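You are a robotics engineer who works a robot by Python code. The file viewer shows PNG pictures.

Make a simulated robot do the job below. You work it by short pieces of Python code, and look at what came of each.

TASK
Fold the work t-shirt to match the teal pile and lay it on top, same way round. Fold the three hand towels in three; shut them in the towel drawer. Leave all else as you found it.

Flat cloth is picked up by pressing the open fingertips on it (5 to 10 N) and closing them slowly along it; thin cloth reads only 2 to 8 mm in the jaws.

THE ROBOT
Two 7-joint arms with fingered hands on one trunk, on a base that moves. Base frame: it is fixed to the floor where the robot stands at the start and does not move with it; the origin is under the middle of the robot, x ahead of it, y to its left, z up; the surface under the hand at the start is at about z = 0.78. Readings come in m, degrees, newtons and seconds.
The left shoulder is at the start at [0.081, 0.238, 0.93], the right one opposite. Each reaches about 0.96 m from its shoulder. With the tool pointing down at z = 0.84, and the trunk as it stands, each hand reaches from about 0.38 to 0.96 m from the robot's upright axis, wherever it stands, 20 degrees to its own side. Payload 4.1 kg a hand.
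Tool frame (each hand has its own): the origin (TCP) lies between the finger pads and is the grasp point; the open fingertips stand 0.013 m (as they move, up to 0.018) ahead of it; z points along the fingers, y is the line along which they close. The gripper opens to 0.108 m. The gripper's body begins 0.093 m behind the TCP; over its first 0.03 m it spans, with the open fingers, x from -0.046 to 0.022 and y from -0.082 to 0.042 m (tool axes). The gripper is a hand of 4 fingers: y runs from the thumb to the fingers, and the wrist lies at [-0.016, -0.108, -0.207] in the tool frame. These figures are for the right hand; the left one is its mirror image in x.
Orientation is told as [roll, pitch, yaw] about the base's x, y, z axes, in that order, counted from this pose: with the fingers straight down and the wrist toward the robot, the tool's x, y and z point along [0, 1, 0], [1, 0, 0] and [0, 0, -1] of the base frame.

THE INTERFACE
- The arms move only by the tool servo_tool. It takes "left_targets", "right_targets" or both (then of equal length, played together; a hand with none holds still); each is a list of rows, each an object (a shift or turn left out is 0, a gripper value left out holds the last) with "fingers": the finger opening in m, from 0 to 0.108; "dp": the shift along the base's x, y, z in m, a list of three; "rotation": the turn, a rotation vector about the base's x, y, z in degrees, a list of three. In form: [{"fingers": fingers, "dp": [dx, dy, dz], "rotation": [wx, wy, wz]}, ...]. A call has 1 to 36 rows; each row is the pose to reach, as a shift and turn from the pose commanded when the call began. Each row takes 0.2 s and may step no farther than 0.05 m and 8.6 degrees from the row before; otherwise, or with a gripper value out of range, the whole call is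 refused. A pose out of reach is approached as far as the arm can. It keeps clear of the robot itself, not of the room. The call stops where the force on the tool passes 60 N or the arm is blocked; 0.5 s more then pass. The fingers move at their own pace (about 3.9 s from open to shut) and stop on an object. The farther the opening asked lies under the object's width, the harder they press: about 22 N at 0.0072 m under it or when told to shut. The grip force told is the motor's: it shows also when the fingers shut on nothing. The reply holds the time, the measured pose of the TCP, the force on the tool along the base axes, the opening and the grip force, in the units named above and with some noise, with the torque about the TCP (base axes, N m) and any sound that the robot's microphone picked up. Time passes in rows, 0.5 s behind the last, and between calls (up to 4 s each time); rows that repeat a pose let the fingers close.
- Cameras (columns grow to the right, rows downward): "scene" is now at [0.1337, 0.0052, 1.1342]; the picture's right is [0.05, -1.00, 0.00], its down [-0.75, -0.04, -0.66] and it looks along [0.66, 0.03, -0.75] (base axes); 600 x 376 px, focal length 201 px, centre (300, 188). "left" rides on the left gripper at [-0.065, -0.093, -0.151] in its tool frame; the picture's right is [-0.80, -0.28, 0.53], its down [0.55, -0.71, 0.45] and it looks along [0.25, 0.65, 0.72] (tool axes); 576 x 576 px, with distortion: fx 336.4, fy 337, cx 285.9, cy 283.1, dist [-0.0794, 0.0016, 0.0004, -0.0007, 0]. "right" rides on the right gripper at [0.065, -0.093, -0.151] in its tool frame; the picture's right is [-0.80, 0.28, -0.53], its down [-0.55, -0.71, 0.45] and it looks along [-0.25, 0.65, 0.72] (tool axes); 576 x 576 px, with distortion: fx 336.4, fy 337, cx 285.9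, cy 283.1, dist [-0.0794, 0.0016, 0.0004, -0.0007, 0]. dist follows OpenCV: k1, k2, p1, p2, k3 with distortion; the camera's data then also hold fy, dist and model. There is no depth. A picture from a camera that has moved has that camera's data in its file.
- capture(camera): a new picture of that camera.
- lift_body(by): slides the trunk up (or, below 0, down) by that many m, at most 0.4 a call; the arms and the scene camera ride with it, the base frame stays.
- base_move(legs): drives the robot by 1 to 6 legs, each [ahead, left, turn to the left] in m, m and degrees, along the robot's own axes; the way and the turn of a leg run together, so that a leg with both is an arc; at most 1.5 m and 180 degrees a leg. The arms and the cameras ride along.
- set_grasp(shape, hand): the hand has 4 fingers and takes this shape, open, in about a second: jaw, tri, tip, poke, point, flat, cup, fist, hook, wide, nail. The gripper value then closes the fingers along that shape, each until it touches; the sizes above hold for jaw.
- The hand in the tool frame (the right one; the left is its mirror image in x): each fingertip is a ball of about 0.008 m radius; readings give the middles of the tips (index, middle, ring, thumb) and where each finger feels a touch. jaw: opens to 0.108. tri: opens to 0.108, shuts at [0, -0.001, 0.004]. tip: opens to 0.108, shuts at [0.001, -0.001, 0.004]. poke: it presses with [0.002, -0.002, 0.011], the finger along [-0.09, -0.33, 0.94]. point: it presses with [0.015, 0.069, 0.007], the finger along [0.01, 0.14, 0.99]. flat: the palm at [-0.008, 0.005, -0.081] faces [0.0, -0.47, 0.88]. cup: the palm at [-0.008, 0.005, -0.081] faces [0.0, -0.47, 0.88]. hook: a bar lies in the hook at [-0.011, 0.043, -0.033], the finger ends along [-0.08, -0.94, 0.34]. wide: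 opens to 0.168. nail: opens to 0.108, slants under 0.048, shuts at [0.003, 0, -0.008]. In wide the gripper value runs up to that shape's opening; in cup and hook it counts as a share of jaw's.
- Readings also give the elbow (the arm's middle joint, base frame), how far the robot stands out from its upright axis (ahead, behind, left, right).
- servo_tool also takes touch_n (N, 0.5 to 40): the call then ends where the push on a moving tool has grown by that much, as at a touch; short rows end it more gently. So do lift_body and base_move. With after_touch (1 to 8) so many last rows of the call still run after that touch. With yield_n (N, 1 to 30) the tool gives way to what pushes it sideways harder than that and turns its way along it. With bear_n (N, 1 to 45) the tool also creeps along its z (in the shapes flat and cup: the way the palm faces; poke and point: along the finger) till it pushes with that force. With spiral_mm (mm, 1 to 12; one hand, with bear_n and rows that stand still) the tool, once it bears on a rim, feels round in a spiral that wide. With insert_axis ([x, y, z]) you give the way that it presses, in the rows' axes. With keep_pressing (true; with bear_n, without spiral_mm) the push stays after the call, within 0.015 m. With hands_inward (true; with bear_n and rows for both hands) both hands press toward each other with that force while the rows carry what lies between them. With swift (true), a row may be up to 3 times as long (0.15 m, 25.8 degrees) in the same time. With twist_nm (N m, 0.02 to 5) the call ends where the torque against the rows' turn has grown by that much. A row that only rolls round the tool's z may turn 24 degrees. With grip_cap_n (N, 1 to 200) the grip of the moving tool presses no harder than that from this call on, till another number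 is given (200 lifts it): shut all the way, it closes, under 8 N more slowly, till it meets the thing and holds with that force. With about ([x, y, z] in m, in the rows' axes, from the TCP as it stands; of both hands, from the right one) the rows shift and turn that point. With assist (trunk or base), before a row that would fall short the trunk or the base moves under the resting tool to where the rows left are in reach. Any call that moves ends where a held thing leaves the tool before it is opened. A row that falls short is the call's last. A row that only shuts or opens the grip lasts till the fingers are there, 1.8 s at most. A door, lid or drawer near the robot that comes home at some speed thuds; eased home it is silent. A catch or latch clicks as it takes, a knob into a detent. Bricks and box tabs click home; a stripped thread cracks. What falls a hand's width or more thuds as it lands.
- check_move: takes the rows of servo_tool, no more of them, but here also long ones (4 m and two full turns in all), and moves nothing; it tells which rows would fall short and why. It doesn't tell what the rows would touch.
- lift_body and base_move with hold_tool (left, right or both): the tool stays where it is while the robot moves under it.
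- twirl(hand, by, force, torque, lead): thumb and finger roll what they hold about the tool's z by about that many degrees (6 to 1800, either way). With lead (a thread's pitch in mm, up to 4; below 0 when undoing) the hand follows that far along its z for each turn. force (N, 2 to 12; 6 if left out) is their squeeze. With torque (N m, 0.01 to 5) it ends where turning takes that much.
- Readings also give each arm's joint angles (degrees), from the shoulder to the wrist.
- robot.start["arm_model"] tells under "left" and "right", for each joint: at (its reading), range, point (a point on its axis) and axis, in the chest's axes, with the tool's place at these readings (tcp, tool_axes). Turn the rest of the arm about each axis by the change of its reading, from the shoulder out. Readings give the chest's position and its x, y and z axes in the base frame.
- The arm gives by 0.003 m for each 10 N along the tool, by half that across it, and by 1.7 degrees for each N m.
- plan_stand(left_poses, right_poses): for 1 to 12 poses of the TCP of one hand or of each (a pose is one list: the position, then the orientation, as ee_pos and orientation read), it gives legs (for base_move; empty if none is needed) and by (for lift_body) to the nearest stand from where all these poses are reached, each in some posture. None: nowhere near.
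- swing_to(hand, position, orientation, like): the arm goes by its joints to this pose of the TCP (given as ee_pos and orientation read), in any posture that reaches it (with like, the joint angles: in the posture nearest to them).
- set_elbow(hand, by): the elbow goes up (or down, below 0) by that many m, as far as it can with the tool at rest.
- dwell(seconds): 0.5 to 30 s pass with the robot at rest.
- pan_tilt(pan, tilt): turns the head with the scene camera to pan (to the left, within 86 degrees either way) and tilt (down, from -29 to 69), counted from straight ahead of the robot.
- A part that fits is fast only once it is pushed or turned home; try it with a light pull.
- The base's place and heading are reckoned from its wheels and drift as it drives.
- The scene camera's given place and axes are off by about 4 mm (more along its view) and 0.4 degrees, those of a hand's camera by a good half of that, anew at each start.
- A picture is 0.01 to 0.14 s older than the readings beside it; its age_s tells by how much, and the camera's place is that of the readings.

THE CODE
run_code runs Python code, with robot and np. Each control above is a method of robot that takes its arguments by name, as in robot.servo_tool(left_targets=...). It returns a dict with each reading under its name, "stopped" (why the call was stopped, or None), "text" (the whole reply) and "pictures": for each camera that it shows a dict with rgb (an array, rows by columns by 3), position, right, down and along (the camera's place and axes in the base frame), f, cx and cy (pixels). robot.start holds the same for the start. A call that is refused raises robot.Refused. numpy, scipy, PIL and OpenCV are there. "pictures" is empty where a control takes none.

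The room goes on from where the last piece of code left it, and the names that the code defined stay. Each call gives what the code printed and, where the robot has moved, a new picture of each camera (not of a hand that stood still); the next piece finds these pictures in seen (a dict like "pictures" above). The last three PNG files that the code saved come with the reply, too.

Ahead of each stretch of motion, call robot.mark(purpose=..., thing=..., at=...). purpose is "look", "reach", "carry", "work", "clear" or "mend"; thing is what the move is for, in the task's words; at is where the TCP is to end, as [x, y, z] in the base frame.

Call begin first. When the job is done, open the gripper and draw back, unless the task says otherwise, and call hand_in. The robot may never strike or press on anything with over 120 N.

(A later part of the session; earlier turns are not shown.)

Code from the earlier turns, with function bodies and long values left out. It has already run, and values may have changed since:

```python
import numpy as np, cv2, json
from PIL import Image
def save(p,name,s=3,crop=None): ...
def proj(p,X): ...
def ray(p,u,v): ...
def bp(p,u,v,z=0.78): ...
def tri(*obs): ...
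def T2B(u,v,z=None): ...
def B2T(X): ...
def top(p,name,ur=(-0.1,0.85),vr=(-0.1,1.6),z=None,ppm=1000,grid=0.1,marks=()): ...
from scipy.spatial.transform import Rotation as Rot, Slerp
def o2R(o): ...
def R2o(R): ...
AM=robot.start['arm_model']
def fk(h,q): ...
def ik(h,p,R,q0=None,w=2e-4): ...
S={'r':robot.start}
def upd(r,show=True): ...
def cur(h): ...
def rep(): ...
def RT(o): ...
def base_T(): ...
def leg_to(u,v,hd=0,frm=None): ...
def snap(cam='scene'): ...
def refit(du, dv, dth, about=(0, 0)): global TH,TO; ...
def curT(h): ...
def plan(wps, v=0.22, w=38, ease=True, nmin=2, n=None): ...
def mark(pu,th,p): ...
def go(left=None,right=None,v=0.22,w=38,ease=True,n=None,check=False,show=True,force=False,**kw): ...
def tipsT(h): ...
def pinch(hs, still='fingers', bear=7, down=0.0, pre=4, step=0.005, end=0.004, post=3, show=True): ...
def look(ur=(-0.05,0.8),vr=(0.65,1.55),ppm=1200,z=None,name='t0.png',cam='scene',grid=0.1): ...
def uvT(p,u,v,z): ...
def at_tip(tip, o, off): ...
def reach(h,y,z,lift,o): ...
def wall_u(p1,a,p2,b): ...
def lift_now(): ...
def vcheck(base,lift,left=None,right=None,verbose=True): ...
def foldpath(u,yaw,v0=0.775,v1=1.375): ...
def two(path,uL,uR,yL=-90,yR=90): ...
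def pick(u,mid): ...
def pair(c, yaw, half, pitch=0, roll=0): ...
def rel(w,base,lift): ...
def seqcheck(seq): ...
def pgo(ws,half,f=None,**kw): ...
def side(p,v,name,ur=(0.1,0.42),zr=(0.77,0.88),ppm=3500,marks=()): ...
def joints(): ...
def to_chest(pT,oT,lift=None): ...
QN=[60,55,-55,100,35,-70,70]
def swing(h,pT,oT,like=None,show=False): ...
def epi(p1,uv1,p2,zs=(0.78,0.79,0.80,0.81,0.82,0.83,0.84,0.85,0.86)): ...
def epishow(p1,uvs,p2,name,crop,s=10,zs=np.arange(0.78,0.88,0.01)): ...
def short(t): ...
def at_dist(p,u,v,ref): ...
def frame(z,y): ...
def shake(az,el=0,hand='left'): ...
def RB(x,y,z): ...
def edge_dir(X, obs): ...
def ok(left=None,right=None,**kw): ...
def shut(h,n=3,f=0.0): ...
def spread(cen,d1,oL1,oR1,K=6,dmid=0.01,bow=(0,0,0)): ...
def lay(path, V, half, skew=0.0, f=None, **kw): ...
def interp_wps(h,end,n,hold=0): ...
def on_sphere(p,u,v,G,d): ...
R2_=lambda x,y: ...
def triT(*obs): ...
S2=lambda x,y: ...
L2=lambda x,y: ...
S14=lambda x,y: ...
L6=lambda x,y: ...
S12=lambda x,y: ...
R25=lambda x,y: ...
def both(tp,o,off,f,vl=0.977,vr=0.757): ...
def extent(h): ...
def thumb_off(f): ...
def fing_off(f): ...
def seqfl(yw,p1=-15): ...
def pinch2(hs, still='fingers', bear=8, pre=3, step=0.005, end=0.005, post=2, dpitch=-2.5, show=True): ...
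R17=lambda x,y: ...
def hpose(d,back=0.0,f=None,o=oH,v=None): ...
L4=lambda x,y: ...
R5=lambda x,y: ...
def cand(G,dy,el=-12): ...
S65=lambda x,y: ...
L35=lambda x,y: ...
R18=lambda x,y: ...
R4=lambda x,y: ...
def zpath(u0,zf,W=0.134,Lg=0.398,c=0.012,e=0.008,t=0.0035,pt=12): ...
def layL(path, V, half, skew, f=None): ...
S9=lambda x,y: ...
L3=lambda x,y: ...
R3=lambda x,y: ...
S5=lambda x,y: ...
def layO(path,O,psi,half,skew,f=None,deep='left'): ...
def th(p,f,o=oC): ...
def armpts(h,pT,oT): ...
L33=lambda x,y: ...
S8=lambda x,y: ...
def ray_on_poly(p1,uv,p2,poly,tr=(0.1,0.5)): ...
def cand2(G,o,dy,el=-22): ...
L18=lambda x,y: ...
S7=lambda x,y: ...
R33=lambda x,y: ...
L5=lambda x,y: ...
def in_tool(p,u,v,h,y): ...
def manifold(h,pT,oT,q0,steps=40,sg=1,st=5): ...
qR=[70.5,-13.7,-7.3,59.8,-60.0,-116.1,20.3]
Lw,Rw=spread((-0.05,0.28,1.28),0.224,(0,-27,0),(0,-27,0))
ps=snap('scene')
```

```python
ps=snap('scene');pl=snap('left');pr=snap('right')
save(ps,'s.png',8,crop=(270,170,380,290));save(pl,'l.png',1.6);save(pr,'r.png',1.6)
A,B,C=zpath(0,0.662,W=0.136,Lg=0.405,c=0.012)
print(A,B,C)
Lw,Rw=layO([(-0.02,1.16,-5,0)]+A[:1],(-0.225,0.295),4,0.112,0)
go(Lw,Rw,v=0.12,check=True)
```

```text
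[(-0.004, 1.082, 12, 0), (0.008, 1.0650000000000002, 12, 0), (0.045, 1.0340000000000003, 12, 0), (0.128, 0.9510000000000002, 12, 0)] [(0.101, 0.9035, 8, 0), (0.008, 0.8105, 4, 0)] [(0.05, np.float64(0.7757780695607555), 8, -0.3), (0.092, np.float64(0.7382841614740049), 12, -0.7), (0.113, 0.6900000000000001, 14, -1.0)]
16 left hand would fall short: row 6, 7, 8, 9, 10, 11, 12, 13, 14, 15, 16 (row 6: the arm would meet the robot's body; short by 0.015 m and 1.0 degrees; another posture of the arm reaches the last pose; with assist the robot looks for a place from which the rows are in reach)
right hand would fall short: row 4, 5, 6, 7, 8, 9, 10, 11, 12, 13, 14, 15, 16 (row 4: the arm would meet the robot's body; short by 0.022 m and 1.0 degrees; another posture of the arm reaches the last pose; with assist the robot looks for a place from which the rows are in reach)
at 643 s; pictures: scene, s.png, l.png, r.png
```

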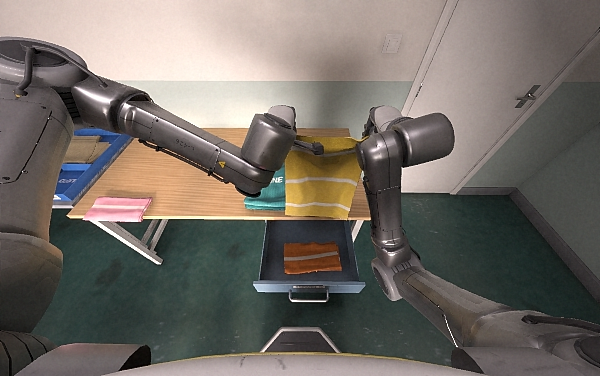

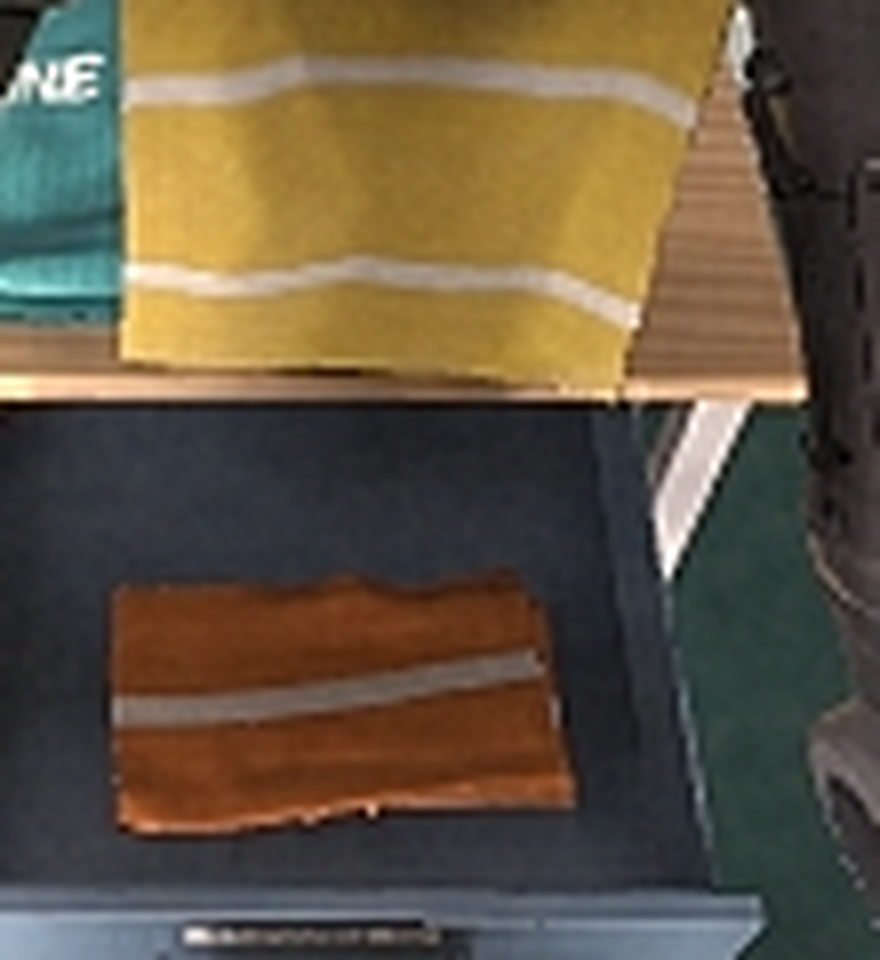

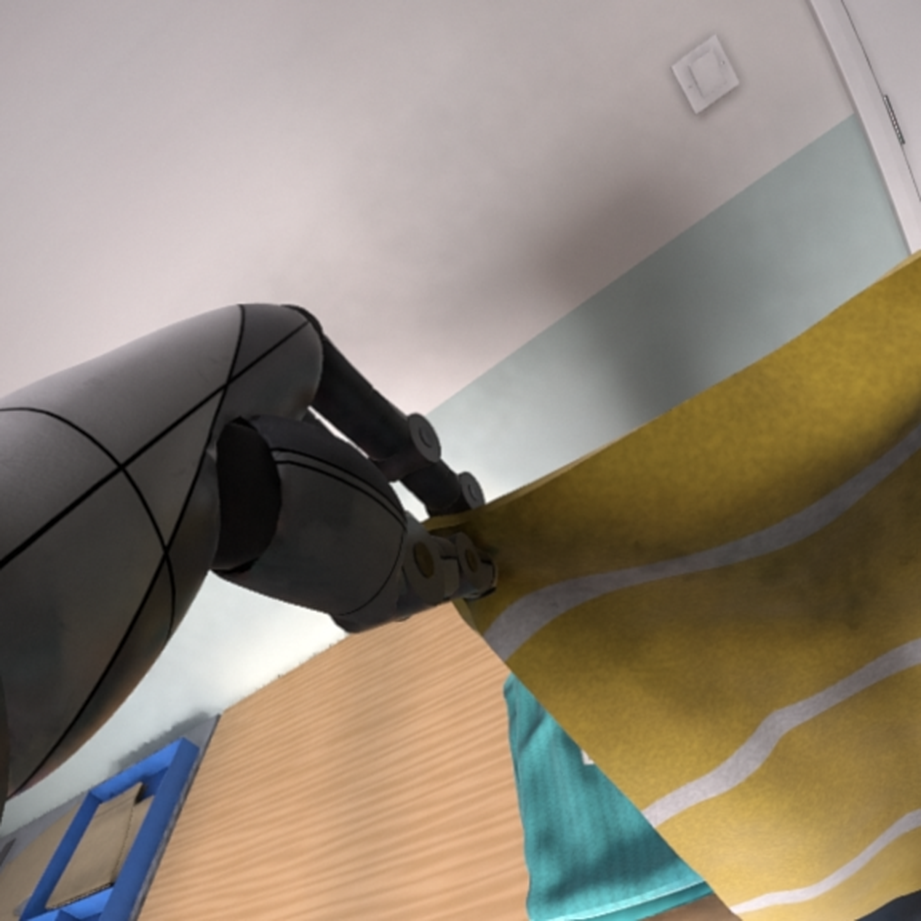

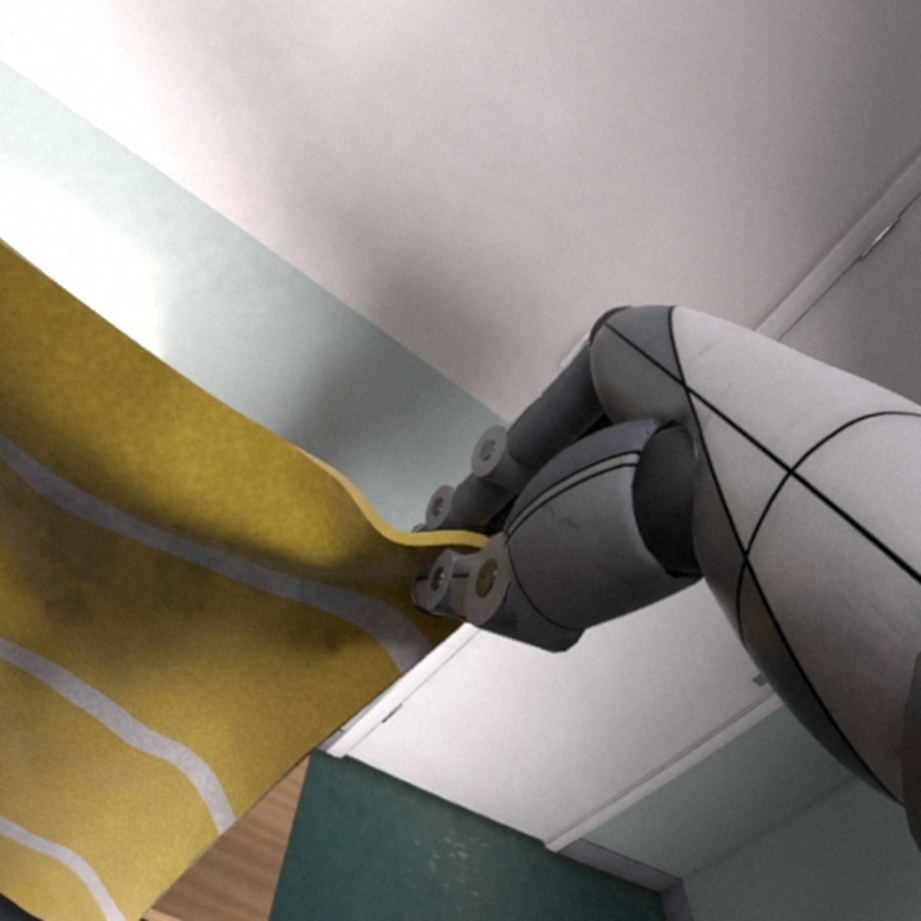

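```python
a=triT((ps,285.5,181.3),(pl,405,509.4));b=triT((ps,285.4,203.8),(pl,456,569));c=triT((ps,356.9,184.4),(pr,142,517.5));d=triT((ps,349.8,209.8),(pr,75,577))
print(a,b,c,d,sep='\n')
def at_u(p,x,y,u):
    o,r_=ray(p,x,y);o2=B2T(o);r2=B2T(o+r_)-o2;return o2+r2*(u-o2[0])/r2[0]
print(at_u(ps,285.2,215,b[0][0]),at_u(ps,346.8,220.2,d[0][0]))
print('orange',[B2T(bp(ps,x,y,0.66)).round(3) for x,y in((284,243.5),(335,241),(342,271),(285,274))])
```

```text
(array([-0.0512,  0.407 ,  1.102 ]), array([0.0016, 0.0016]))
(array([-0.049 ,  0.416 ,  0.9628]), array([0.0022, 0.0022]))
(array([-0.0664,  0.1604,  1.1037]), array([0.002, 0.002]))
(array([-0.07  ,  0.1608,  0.9541]), array([0.0058, 0.0058]))
[-0.049   0.4197  0.8763] [-0.07    0.1521  0.8707]
orange [array([-0.083,  0.436,  0.66 ]), array([-0.068,  0.175,  0.66 ]), array([-0.217,  0.158,  0.66 ]), array([-0.232,  0.423,  0.66 ])]
at 643 s; pictures: none, as the robot has not moved
```

```python
O=(-0.225,0.286);psi=3.3
for path in ([(0.15,1.19,-15,0),(0.08,1.12,0,0),(0.0,1.09,10,0)],[(0.16,1.17,-20,0),(0.09,1.11,-5,0),(0.0,1.09,12,0)]):
    Lw,Rw=layO(path,O,psi,0.112,0)
    go(Lw,Rw,v=0.12,check=True)
```

```text
14 every row is in reach
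15 every row is in reach
at 643 s; pictures: scene
```

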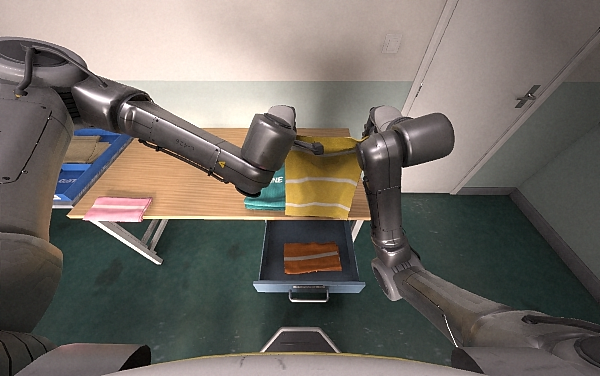

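```python
appr=[(0.15,1.19,-15,0),(0.08,1.12,0,0),(0.0,1.085,10,0)]
A,B,C=zpath(0,0.662,W=0.136,Lg=0.405,c=0.012)
Lw,Rw=layO(appr+A+B+C,O,psi,0.112,0)
assert go(Lw,Rw,v=0.2,check=True)
mark('work','yellow hand towel',(O[0],O[1],1.085))
Lw,Rw=layO(appr,O,psi,0.112,0)
r=go(Lw,Rw,v=0.11);joints()
ps=snap('scene');save(ps,'s.png',6,crop=(240,170,390,310))
```

```text
23 every row is in reach
t=646.4 stop=None
  l T[-0.2321  0.397   1.0847] o[ 0.3 10.2  3.4] F[1.3, 1.4, -0.8] op 0.0000 g 21.8
  r T[-0.2192  0.174   1.0851] o[-0.1  9.7  3.4] F[1.4, 1.6, -1.6] op 0.0000 g 22.1
  left joints allow a turn about the tool's z of: [290.0, -50.0]
  right joints allow a turn about the tool's z of: [0.0, -270.0]
left [74.4, 39.6, -99.7, 141.7, 38.1, -92.9, 125.9] elbow [-0.2183  0.7311  1.375 ]
right [12.4, 24.5, -32.9, 142.8, 12.1, -115.5, 44.9] elbow [-0.4717 -0.0264  1.083 ]
at 646 s; pictures: scene, right, left, s.png
```

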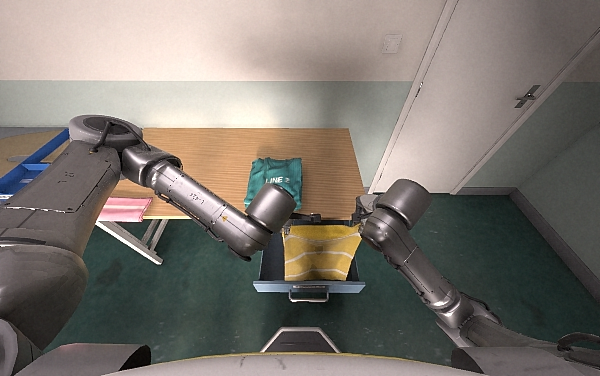

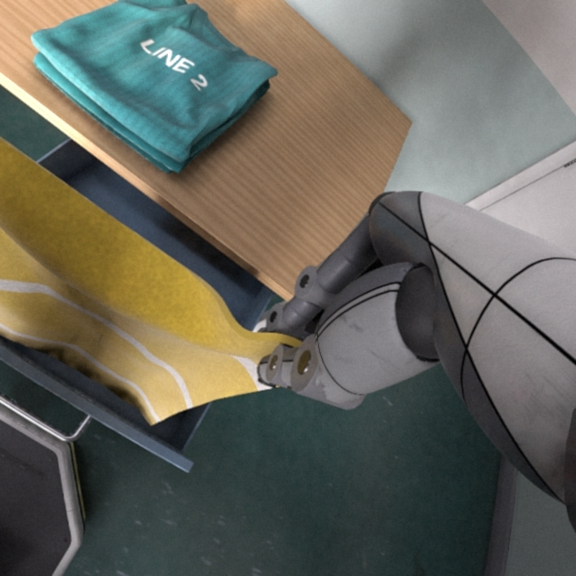

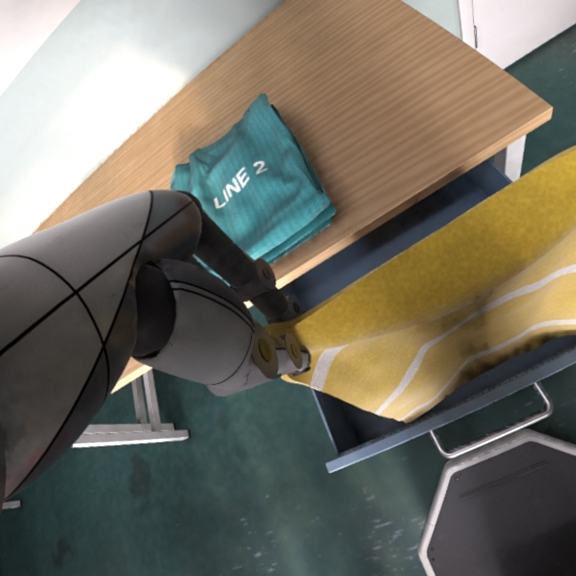

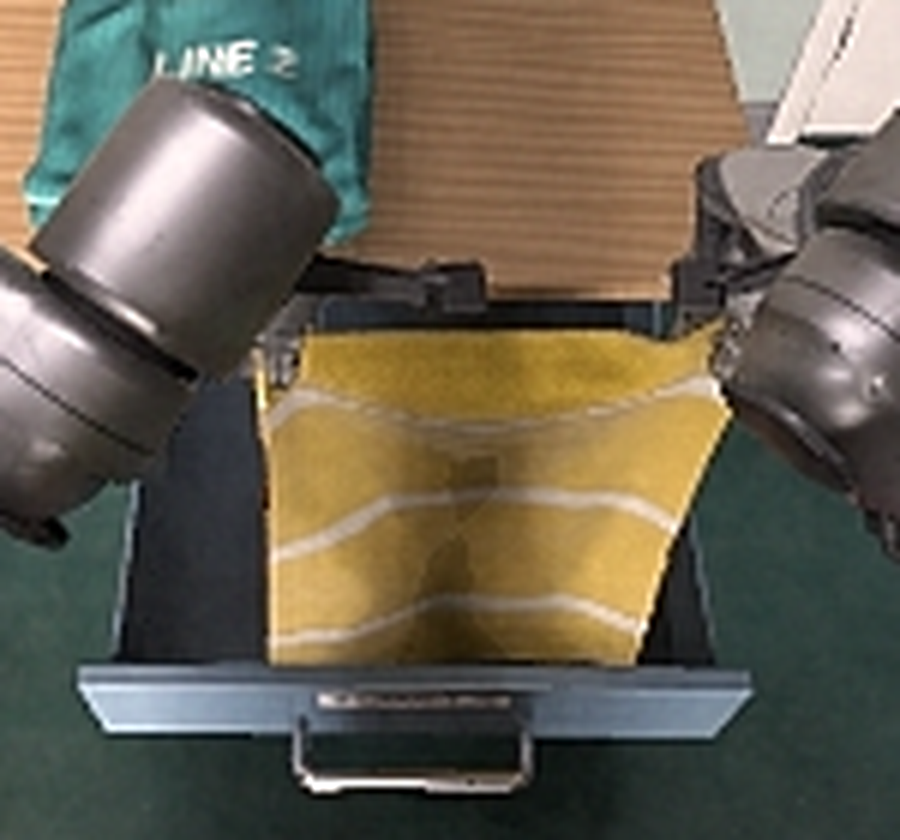

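```python
ps=snap('scene');pl=snap('left');pr=snap('right')
save(ps,'s.png',6,crop=(240,170,390,310));save(pl,'l.png',3.2,crop=(296,240,576,500));save(pr,'r.png',3.2,crop=(0,230,280,490))
```

```text
at 650 s; pictures: s.png, l.png, r.png
```

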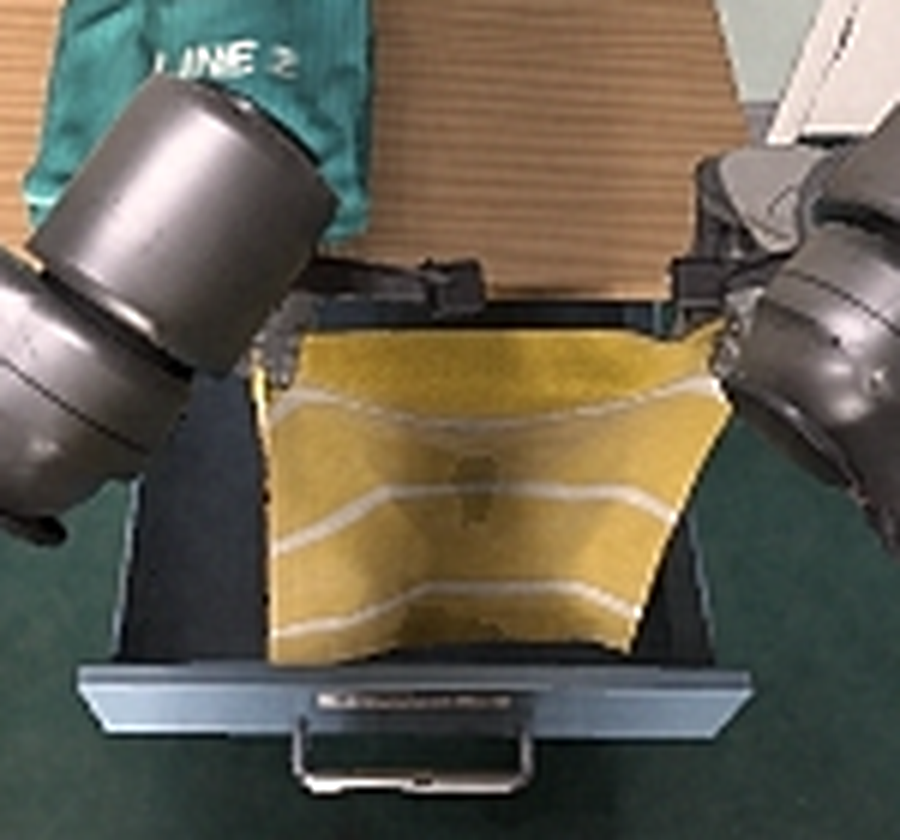

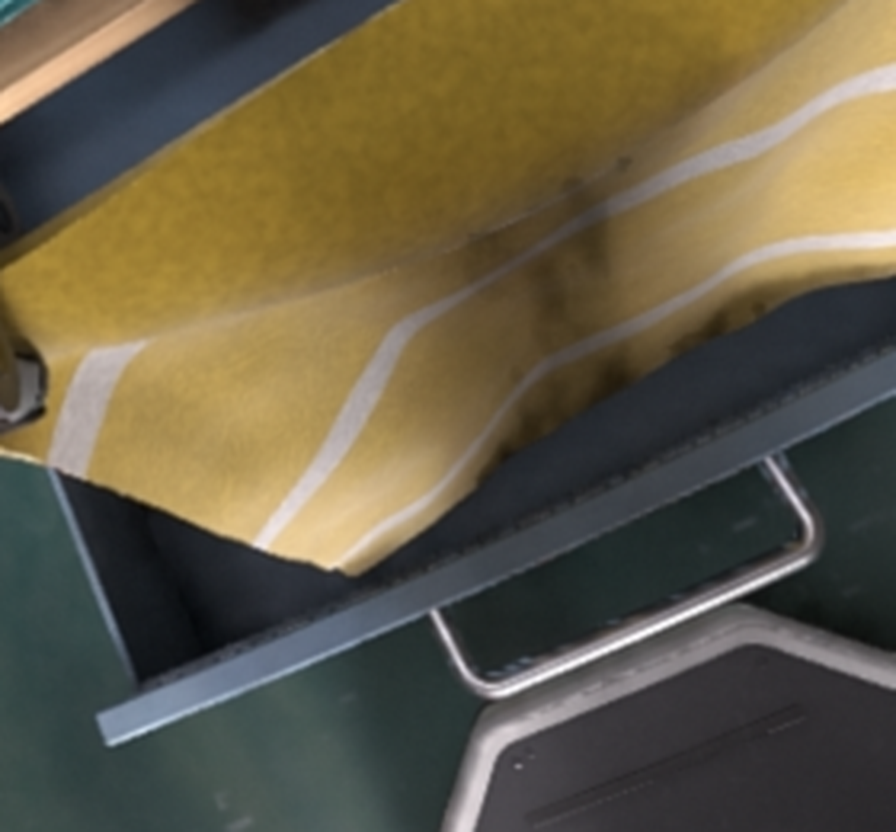

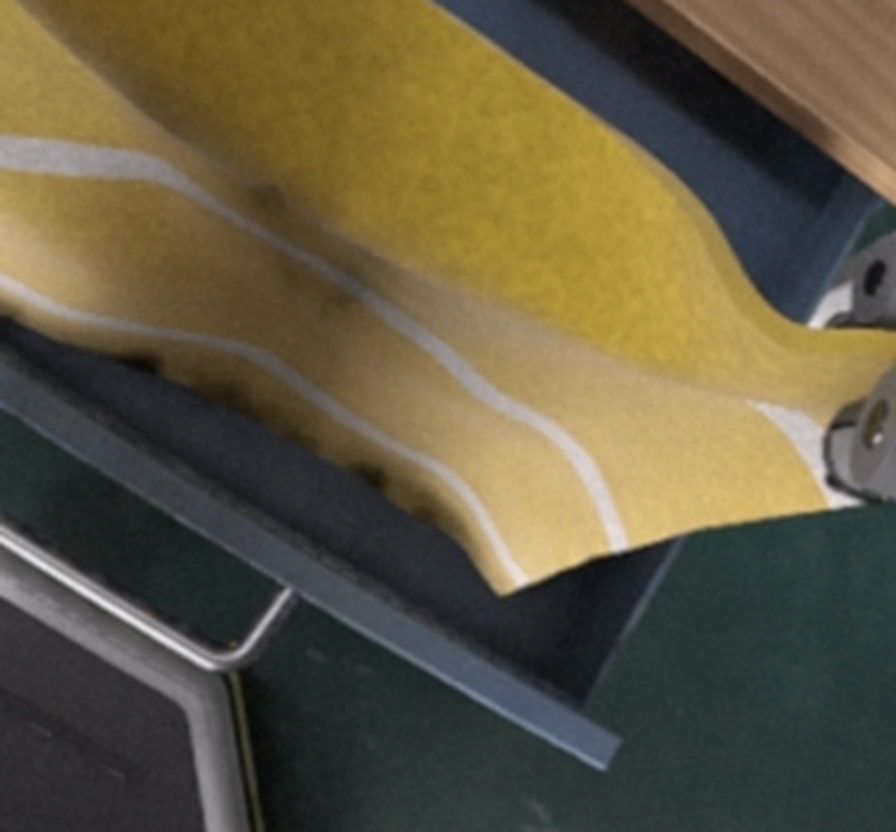

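```python
print('R corner',triT((ps,240+628/6,170+652/6),(pr,500/3.2,230+594/3.2)))
print('L corner',triT((ps,240+273/6,170+668/6),(pl,296+353/3.2,240+576/3.2)))
print('L stripe',triT((ps,240+273/6,170+637/6),(pl,296+340/3.2,240+568/3.2)))
for x,y in((400,650),(470,640),(570,640)): print(B2T(bp(ps,240+x/6,170+y/6,0.68)).round(3))
for x,y in((500,465),(650,375),(810,292)): print(B2T(bp(pl,296+x/3.2,240+y/3.2,0.68)).round(3))
for x,y in((455,540),(300,445),(150,372),(30,335)): print(B2T(bp(pr,x/3.2,230+y/3.2,0.68)).round(3))
```

```text
R corner (array([-0.2541,  0.1544,  0.6725]), array([0.0023, 0.0023]))
L corner (array([-0.2728,  0.4191,  0.6968]), array([0.0033, 0.0033]))
L stripe (array([-0.2694,  0.4143,  0.7557]), array([0.0014, 0.0014]))
[-0.257  0.323  0.68 ]
[-0.249  0.271  0.68 ]
[-0.249  0.196  0.68 ]
[-0.253  0.339  0.68 ]
[-0.246  0.261  0.68 ]
[-0.245  0.184  0.68 ]
[-0.244  0.19   0.68 ]
[-0.245  0.273  0.68 ]
[-0.253  0.345  0.68 ]
[-0.268  0.394  0.68 ]
at 650 s; pictures: none, as the robot has not moved
```

```python
path=[(0.020,1.072,11,0),(0.034,1.055,12,0),(0.065,1.028,12,0),(0.105,0.992,12,0)]
Lw,Rw=layO(path,O,psi,0.112,0)
mark('work','yellow hand towel',(O[0]+0.105,O[1],0.992))
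r=go(Lw,Rw,v=0.06)
ps=snap('scene');pl=snap('left');pr=snap('right')
save(ps,'s.png',6,crop=(240,170,390,310));save(pl,'l.png',3.2,crop=(296,280,576,560));save(pr,'r.png',3.2,crop=(0,280,280,560))
```

```text
t=653.8 stop=None
  l T[-0.1263  0.4056  0.9923] o[ 0.2 12.   3.4] F[-0.2, 1.7, 1.5] op 0.0000 g 22.1
  r T[-0.1129  0.1812  0.9919] o[ 0.3 11.9  3.3] F[1.1, 1.2, 0.3] op 0.0000 g 21.7
  left joints allow a turn about the tool's z of: [360.0, -80.0]
  right joints allow a turn about the tool's z of: [40.0, -240.0]
at 654 s; pictures: scene, right, left, s.png, l.png, r.png
```

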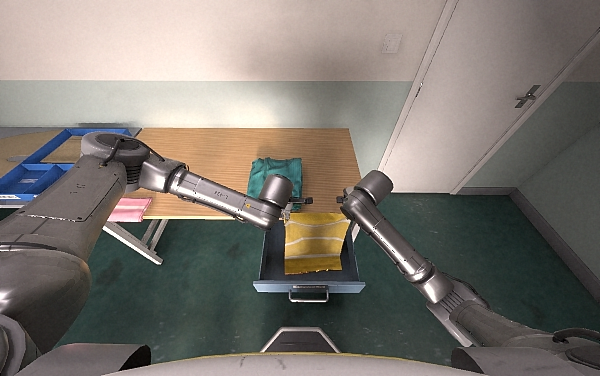

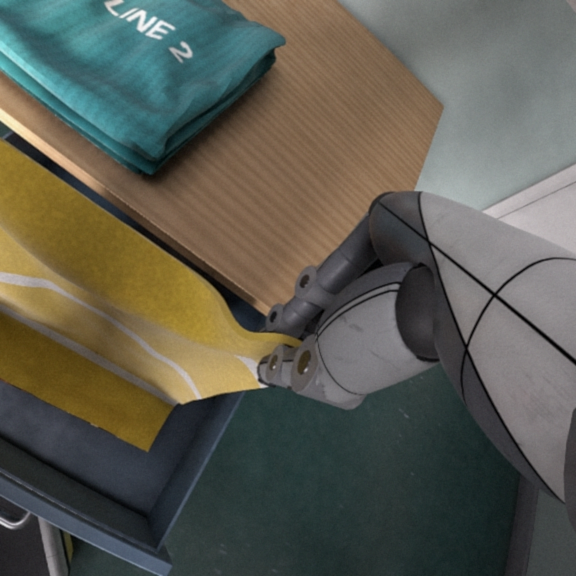

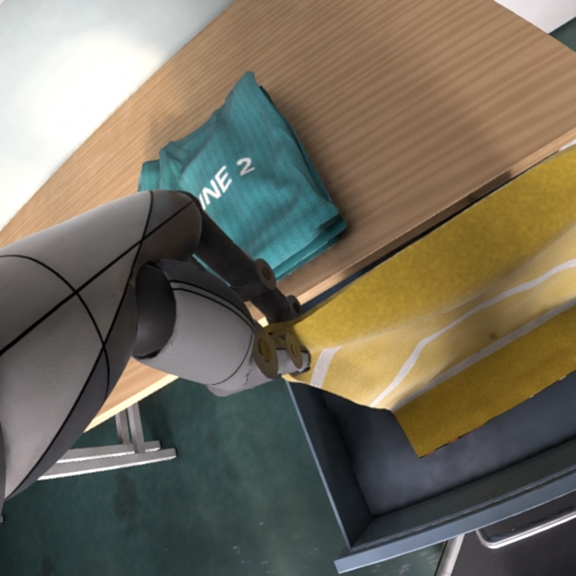

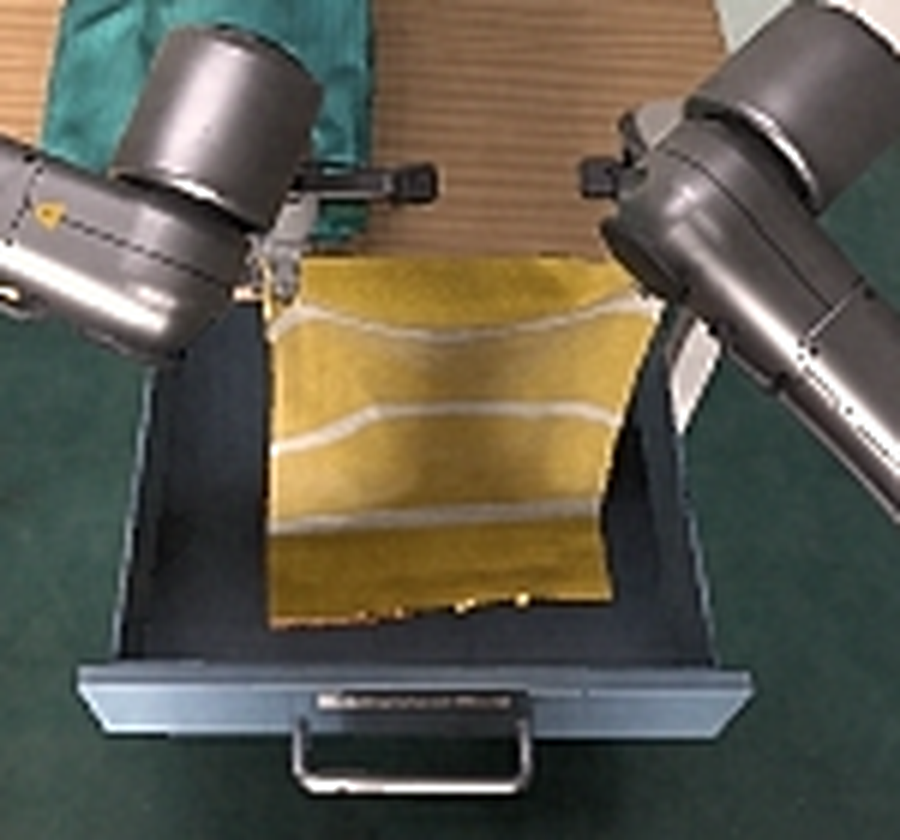

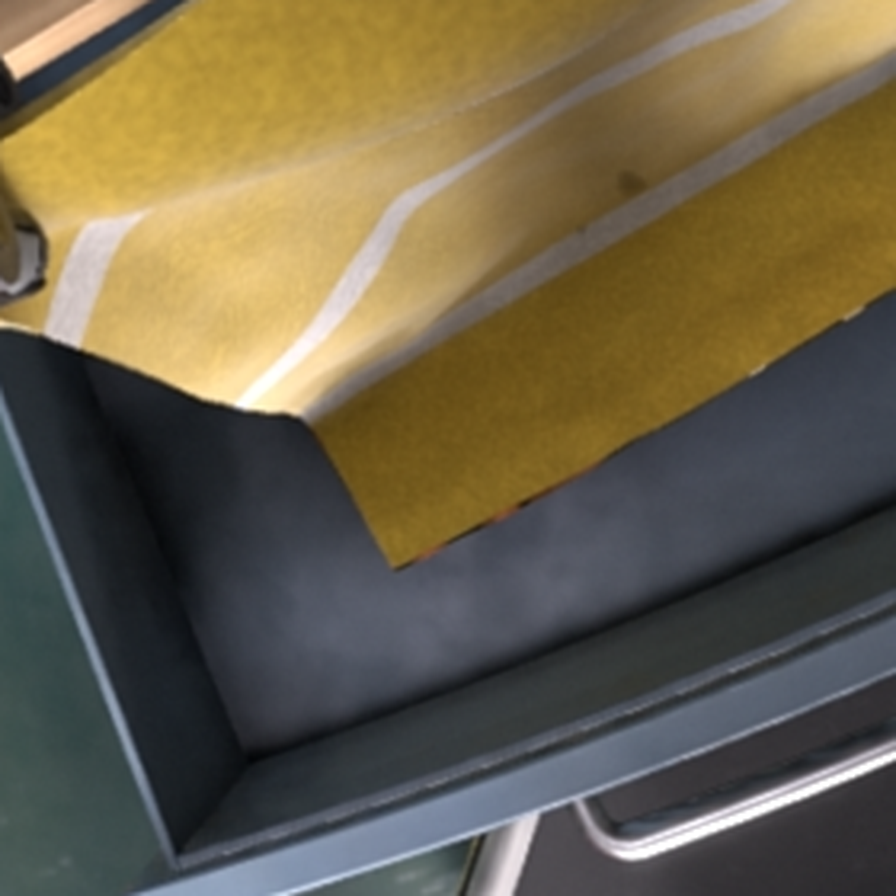

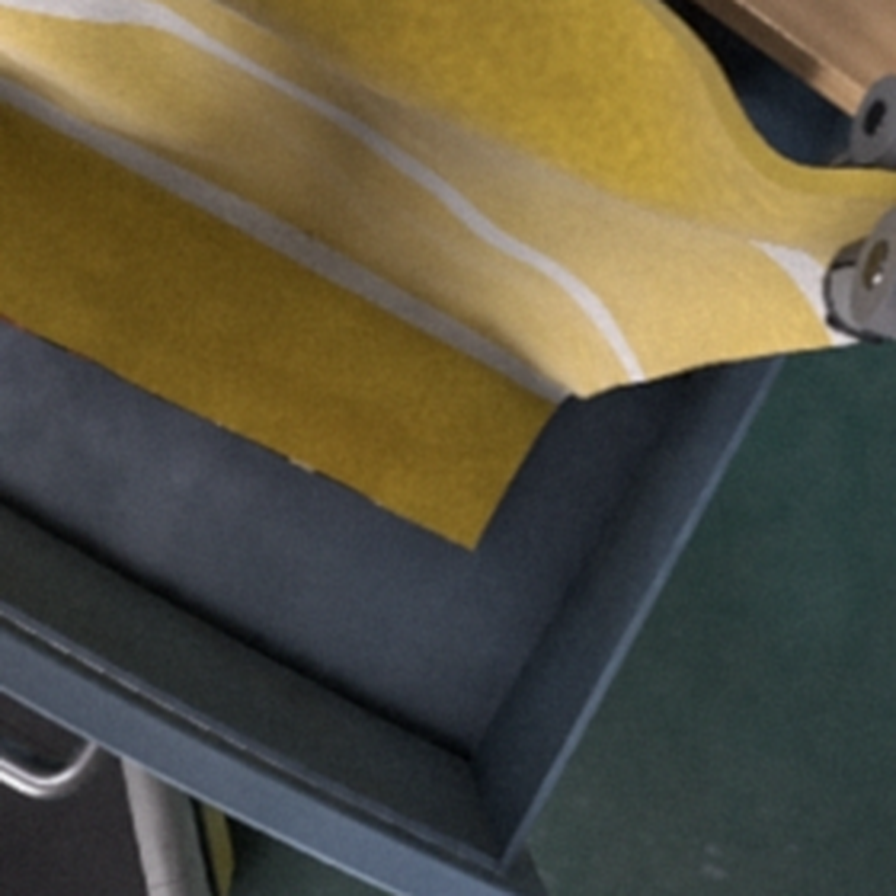

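```python
print('hem L',triT((ps,240+271/6,170+625/6),(pl,296+397/3.2,280+568/3.2)),'R',triT((ps,240+612/6,170+598/6),(pr,473/3.2,280+549/3.2)))
print('stripe1 L',triT((ps,240+270/6,170+528/6),(pl,296+308/3.2,280+418/3.2)),'R',triT((ps,240+599/6,170+507/6),(pr,563/3.2,280+398/3.2)))
print('stripe2 L',triT((ps,240+273/6,170+450/6),(pl,296+245/3.2,280+407/3.2)),'R',triT((ps,240+615/6,170+420/6),(pr,636/3.2,280+380/3.2)))
import time
try:
    import numba;print('numba')
except Exception as e: print(e)
def sim2d(x,v,path,Lb=0.025,mu=0.8,th=0.004,zf=0.663,speed=0.08,dt=2e-4,ig=40):
    N=len(x);h=0.01;g=9.81;m=h;EI=g*Lb**3;ks=0.2*m/dt**2;kc=0.05*m/dt**2
    I,Jn=np.triu_indices(N-1,3)
    for (a,b) in zip(path[:-1],path[1:]):
        a=np.array(a,float);b=np.array(b,float);n=int(max(0.15,np.linalg.norm((b-a)[:2])/speed)/dt)
        for k in range(n):
            w=a+(b-a)*(k+1)/n;dirn=np.array([np.sin(np.radians(w[2])),np.cos(np.radians(w[2]))])
            e=x[1:]-x[:-1];l=np.linalg.norm(e,axis=1)[:,None];t=e/l;F=np.zeros_like(x);F[:,1]-=m*g
            f=(ks*(l-h)+0.1*m/dt*((v[1:]-v[:-1])*t).sum(1)[:,None])*t;F[:-1]+=f;F[1:]-=f
            ang=np.arctan2(t[:-1,0]*t[1:,1]-t[:-1,1]*t[1:,0],(t[:-1]*t[1:]).sum(1));M=(EI/h*ang)[:,None];nr=np.c_[-t[:,1],t[:,0]]/l
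            F[2:]-=M*nr[1:];F[1:-1]+=M*(nr[1:]+nr[:-1]);F[:-2]-=M*nr[:-1]
            F-=4*m*v
            pen=np.maximum(0,zf+th/2-x[:,1]);fn=kc*pen-(pen>0)*0.1*m/dt*np.minimum(v[:,1],0);F[:,1]+=fn;F[:,0]-=np.clip(0.4*m/dt*v[:,0],-mu*fn,mu*fn)
            if k%50==0:
                D=np.linalg.norm(x[Jn+1]-(x[I]+x[I+1])/2,axis=1);sel=D<0.012;ii=I[sel];jj=Jn[sel]+1
            if len(ii):
                s_=((x[jj]-x[ii])*t[ii]).sum(1)/h;ok_=(s_>=0)&(s_<1)
                nn=nr[ii]*l[ii];nn=nn*np.sign(nn[:,1:2]+1e-9);dd=((x[jj]-x[ii])*nn).sum(1);pen=np.maximum(0,th-dd)*ok_*(dd>-th)
                vr=v[jj]-v[ii]*(1-s_[:,None])-v[ii+1]*s_[:,None];fn=kc*pen-(pen>0)*0.1*m/dt*np.minimum((vr*nn).sum(1),0)
                ft=-np.clip(0.2*m/dt*(vr*t[ii]).sum(1),-mu*fn,mu*fn);ff=fn[:,None]*nn+ft[:,None]*t[ii]
                np.add.at(F,jj,ff);np.add.at(F,ii,-ff*(1-s_[:,None]));np.add.at(F,ii+1,-ff*s_[:,None])
            v=v+F/m*dt;x=x+v*dt
            if ig:
                x[ig]=w[:2]-0.005*dirn;x[ig+1]=w[:2]+0.005*dirn;v[ig:ig+2]=0
    return x,v
res={}
for Lb in (0.012,0.02):
    t0=time.time()
    x=np.c_[np.full(43,0.0),1.085-0.405+np.arange(43)*0.01];v=np.zeros_like(x)
    x,v=sim2d(x,v,[(0,1.085,0),(0.02,1.072,11),(0.034,1.055,12),(0.065,1.028,12),(0.105,0.992,12),(0.105,0.992,12)],Lb=Lb,speed=0.15,dt=4e-4)
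    res[Lb]=(x,v);print(Lb,time.time()-t0,x[0].round(3),x[7].round(3),x[21].round(3))
```

```text
hem L (array([-0.2285,  0.4251,  0.6467]), array([0.0022, 0.0022])) R (array([-0.2069,  0.156 ,  0.6472]), array([0.0017, 0.0017]))
stripe1 L (array([-0.1614,  0.4275,  0.6714]), array([0.0016, 0.0016])) R (array([-0.1392,  0.1601,  0.6617]), array([0.0015, 0.0015]))
stripe2 L (array([-0.1572,  0.4175,  0.8097]), array([0.0016, 0.0016])) R (array([-0.1353,  0.1697,  0.8139]), array([0.0001, 0.0001]))
No module named 'numba'
0.012 0.18772363662719727 [0.003 0.665] [0.073 0.666] [0.112 0.793]
0.02 0.1760082244873047 [0.006 0.665] [0.033 0.68 ] [0.092 0.793]
at 654 s; pictures: none, as the robot has not moved
```

```python
def eff(p): return [(d-0.0012*pt,z+0.005,pt) for d,z,pt in p]
def plot(xs,name='m.png'):
    im=np.full((600,1000,3),255,np.uint8);cols=[(200,0,0),(0,140,0),(0,0,220),(200,120,0),(150,0,150),(0,150,150),(0,0,0)]
    for d in np.arange(-0.05,0.21,0.05): cv2.line(im,(int(300+d*3000),0),(int(300+d*3000),600),(220,220,220))
    for i,x in enumerate(xs):
        P=np.c_[300+x[:,0]*3000,580-(x[:,1]-0.655)*3000].astype(np.int32);cv2.polylines(im,[P],False,cols[i%7],2)
        for k in(7,21,36):cv2.circle(im,tuple(map(int,P[k])),5,cols[i%7],-1)
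    Image.fromarray(im).save(name)
P0=[(0,1.085,10),(0.02,1.072,11),(0.034,1.055,12),(0.065,1.028,12),(0.105,0.992,12),(0.105,0.992,12),(0.105,0.992,12)]
st={}
for Lb in (0.012,0.015,0.018):
    x=np.c_[np.full(44,-0.015),1.09-0.405+np.arange(44)*0.01];v=np.zeros_like(x)
    x,v=sim2d(x,v,eff(P0),Lb=Lb,speed=0.06,dt=3e-4,zf=0.655);st[Lb]=(x,v);print(Lb,x[0].round(3),x[7].round(3),x[22].round(3))
def trial(Lb,stages,mu=0.8):
    x,v=st[Lb];x=x.copy();x[:,0]+=0;last=P0[-1];xs=[]
    for sg in stages:
        x,v=sim2d(x,v,eff([last]+sg+[sg[-1]]*2),Lb=Lb,speed=0.07,dt=3e-4,zf=0.655,mu=mu);last=sg[-1];xs.append(x)
    i1=np.argmax(x[:20,0]);i2=20+np.argmin(x[20:36,0]);print(Lb,'hem %.3f fold1 %.3f fold2 %.3f end %.3f'%(x[0,0],x[i1,0],x[i2,0],x[-1,0]),i1,i2,'stripes',x[[7,21,36],0].round(3))
    return xs
for Lb in (0.012,0.015,0.018):
    xs=trial(Lb,[[(0.15,0.945,12)],[(0.11,0.90,8)],[(0.0,0.795,4)],[(0.05,0.755,8),(0.095,0.715,10),(0.115,0.68,12)]])
    if Lb==0.015: plot(xs)
```

```text
0.012 [0.008 0.657] [0.077 0.661] [0.089 0.81 ]
0.015 [0.008 0.657] [0.077 0.662] [0.089 0.81 ]
0.018 [0.007 0.657] [0.075 0.663] [0.089 0.81 ]
0.012 hem 0.116 fold1 0.155 fold2 0.073 end 0.104 16 35 stripes [0.098 0.149 0.071]
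0.015 hem -0.004 fold1 0.174 fold2 0.038 end 0.118 18 33 stripes [0.066 0.148 0.066]
0.018 hem 0.005 fold1 0.142 fold2 0.001 end 0.111 14 29 stripes [0.075 0.078 0.066]
at 654 s; pictures: m.png
```

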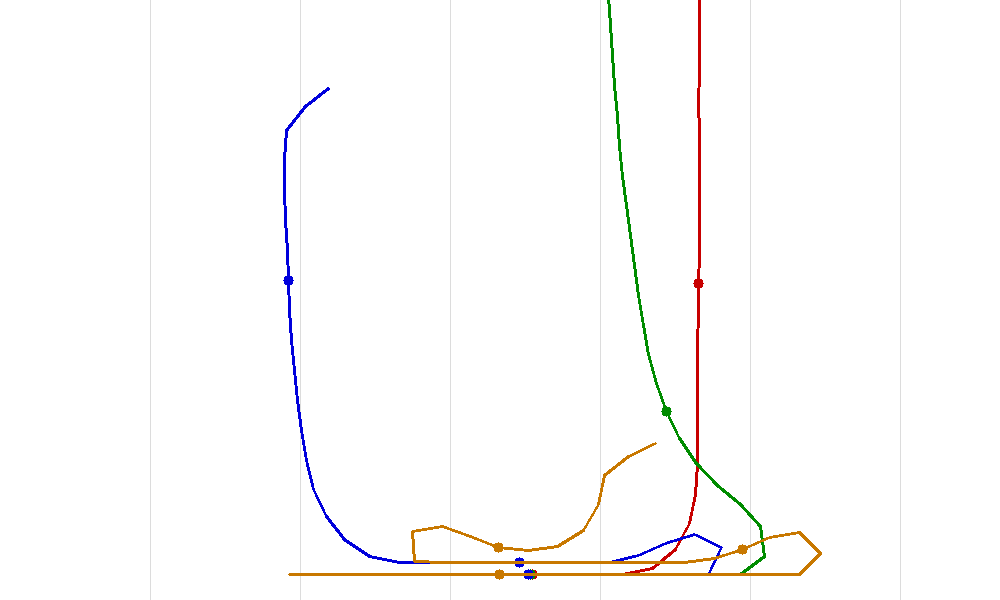

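```python
path=[(0.152,0.943,12,0),(0.11,0.897,8,0),(0.003,0.795,4,0)]
Lw,Rw=layO(path,O,psi,0.112,0)
mark('work','yellow hand towel',(O[0]+0.003,O[1],0.795))
r=go(Lw,Rw,v=0.07)
ps=snap('scene');pl=snap('left');pr=snap('right')
save(ps,'s.png',8,crop=(255,195,375,305));save(pl,'l.png',1.6);save(pr,'r.png',1.6)
```

```text
t=659.0 stop=None
  l T[-0.2287  0.3977  0.795 ] o[-0.1  4.1  3.3] F[-0.1, -0.7, 1.2] op 0.0000 g 22.5
  r T[-0.2159  0.1742  0.795 ] o[-0.1  4.1  3.4] F[1.3, 0.4, -0.5] op 0.0000 g 22.1
  left joints allow a turn about the tool's z of: [360.0, -90.0]
  right joints allow a turn about the tool's z of: [40.0, -80.0]
at 659 s; pictures: scene, right, left, s.png, l.png, r.png
```

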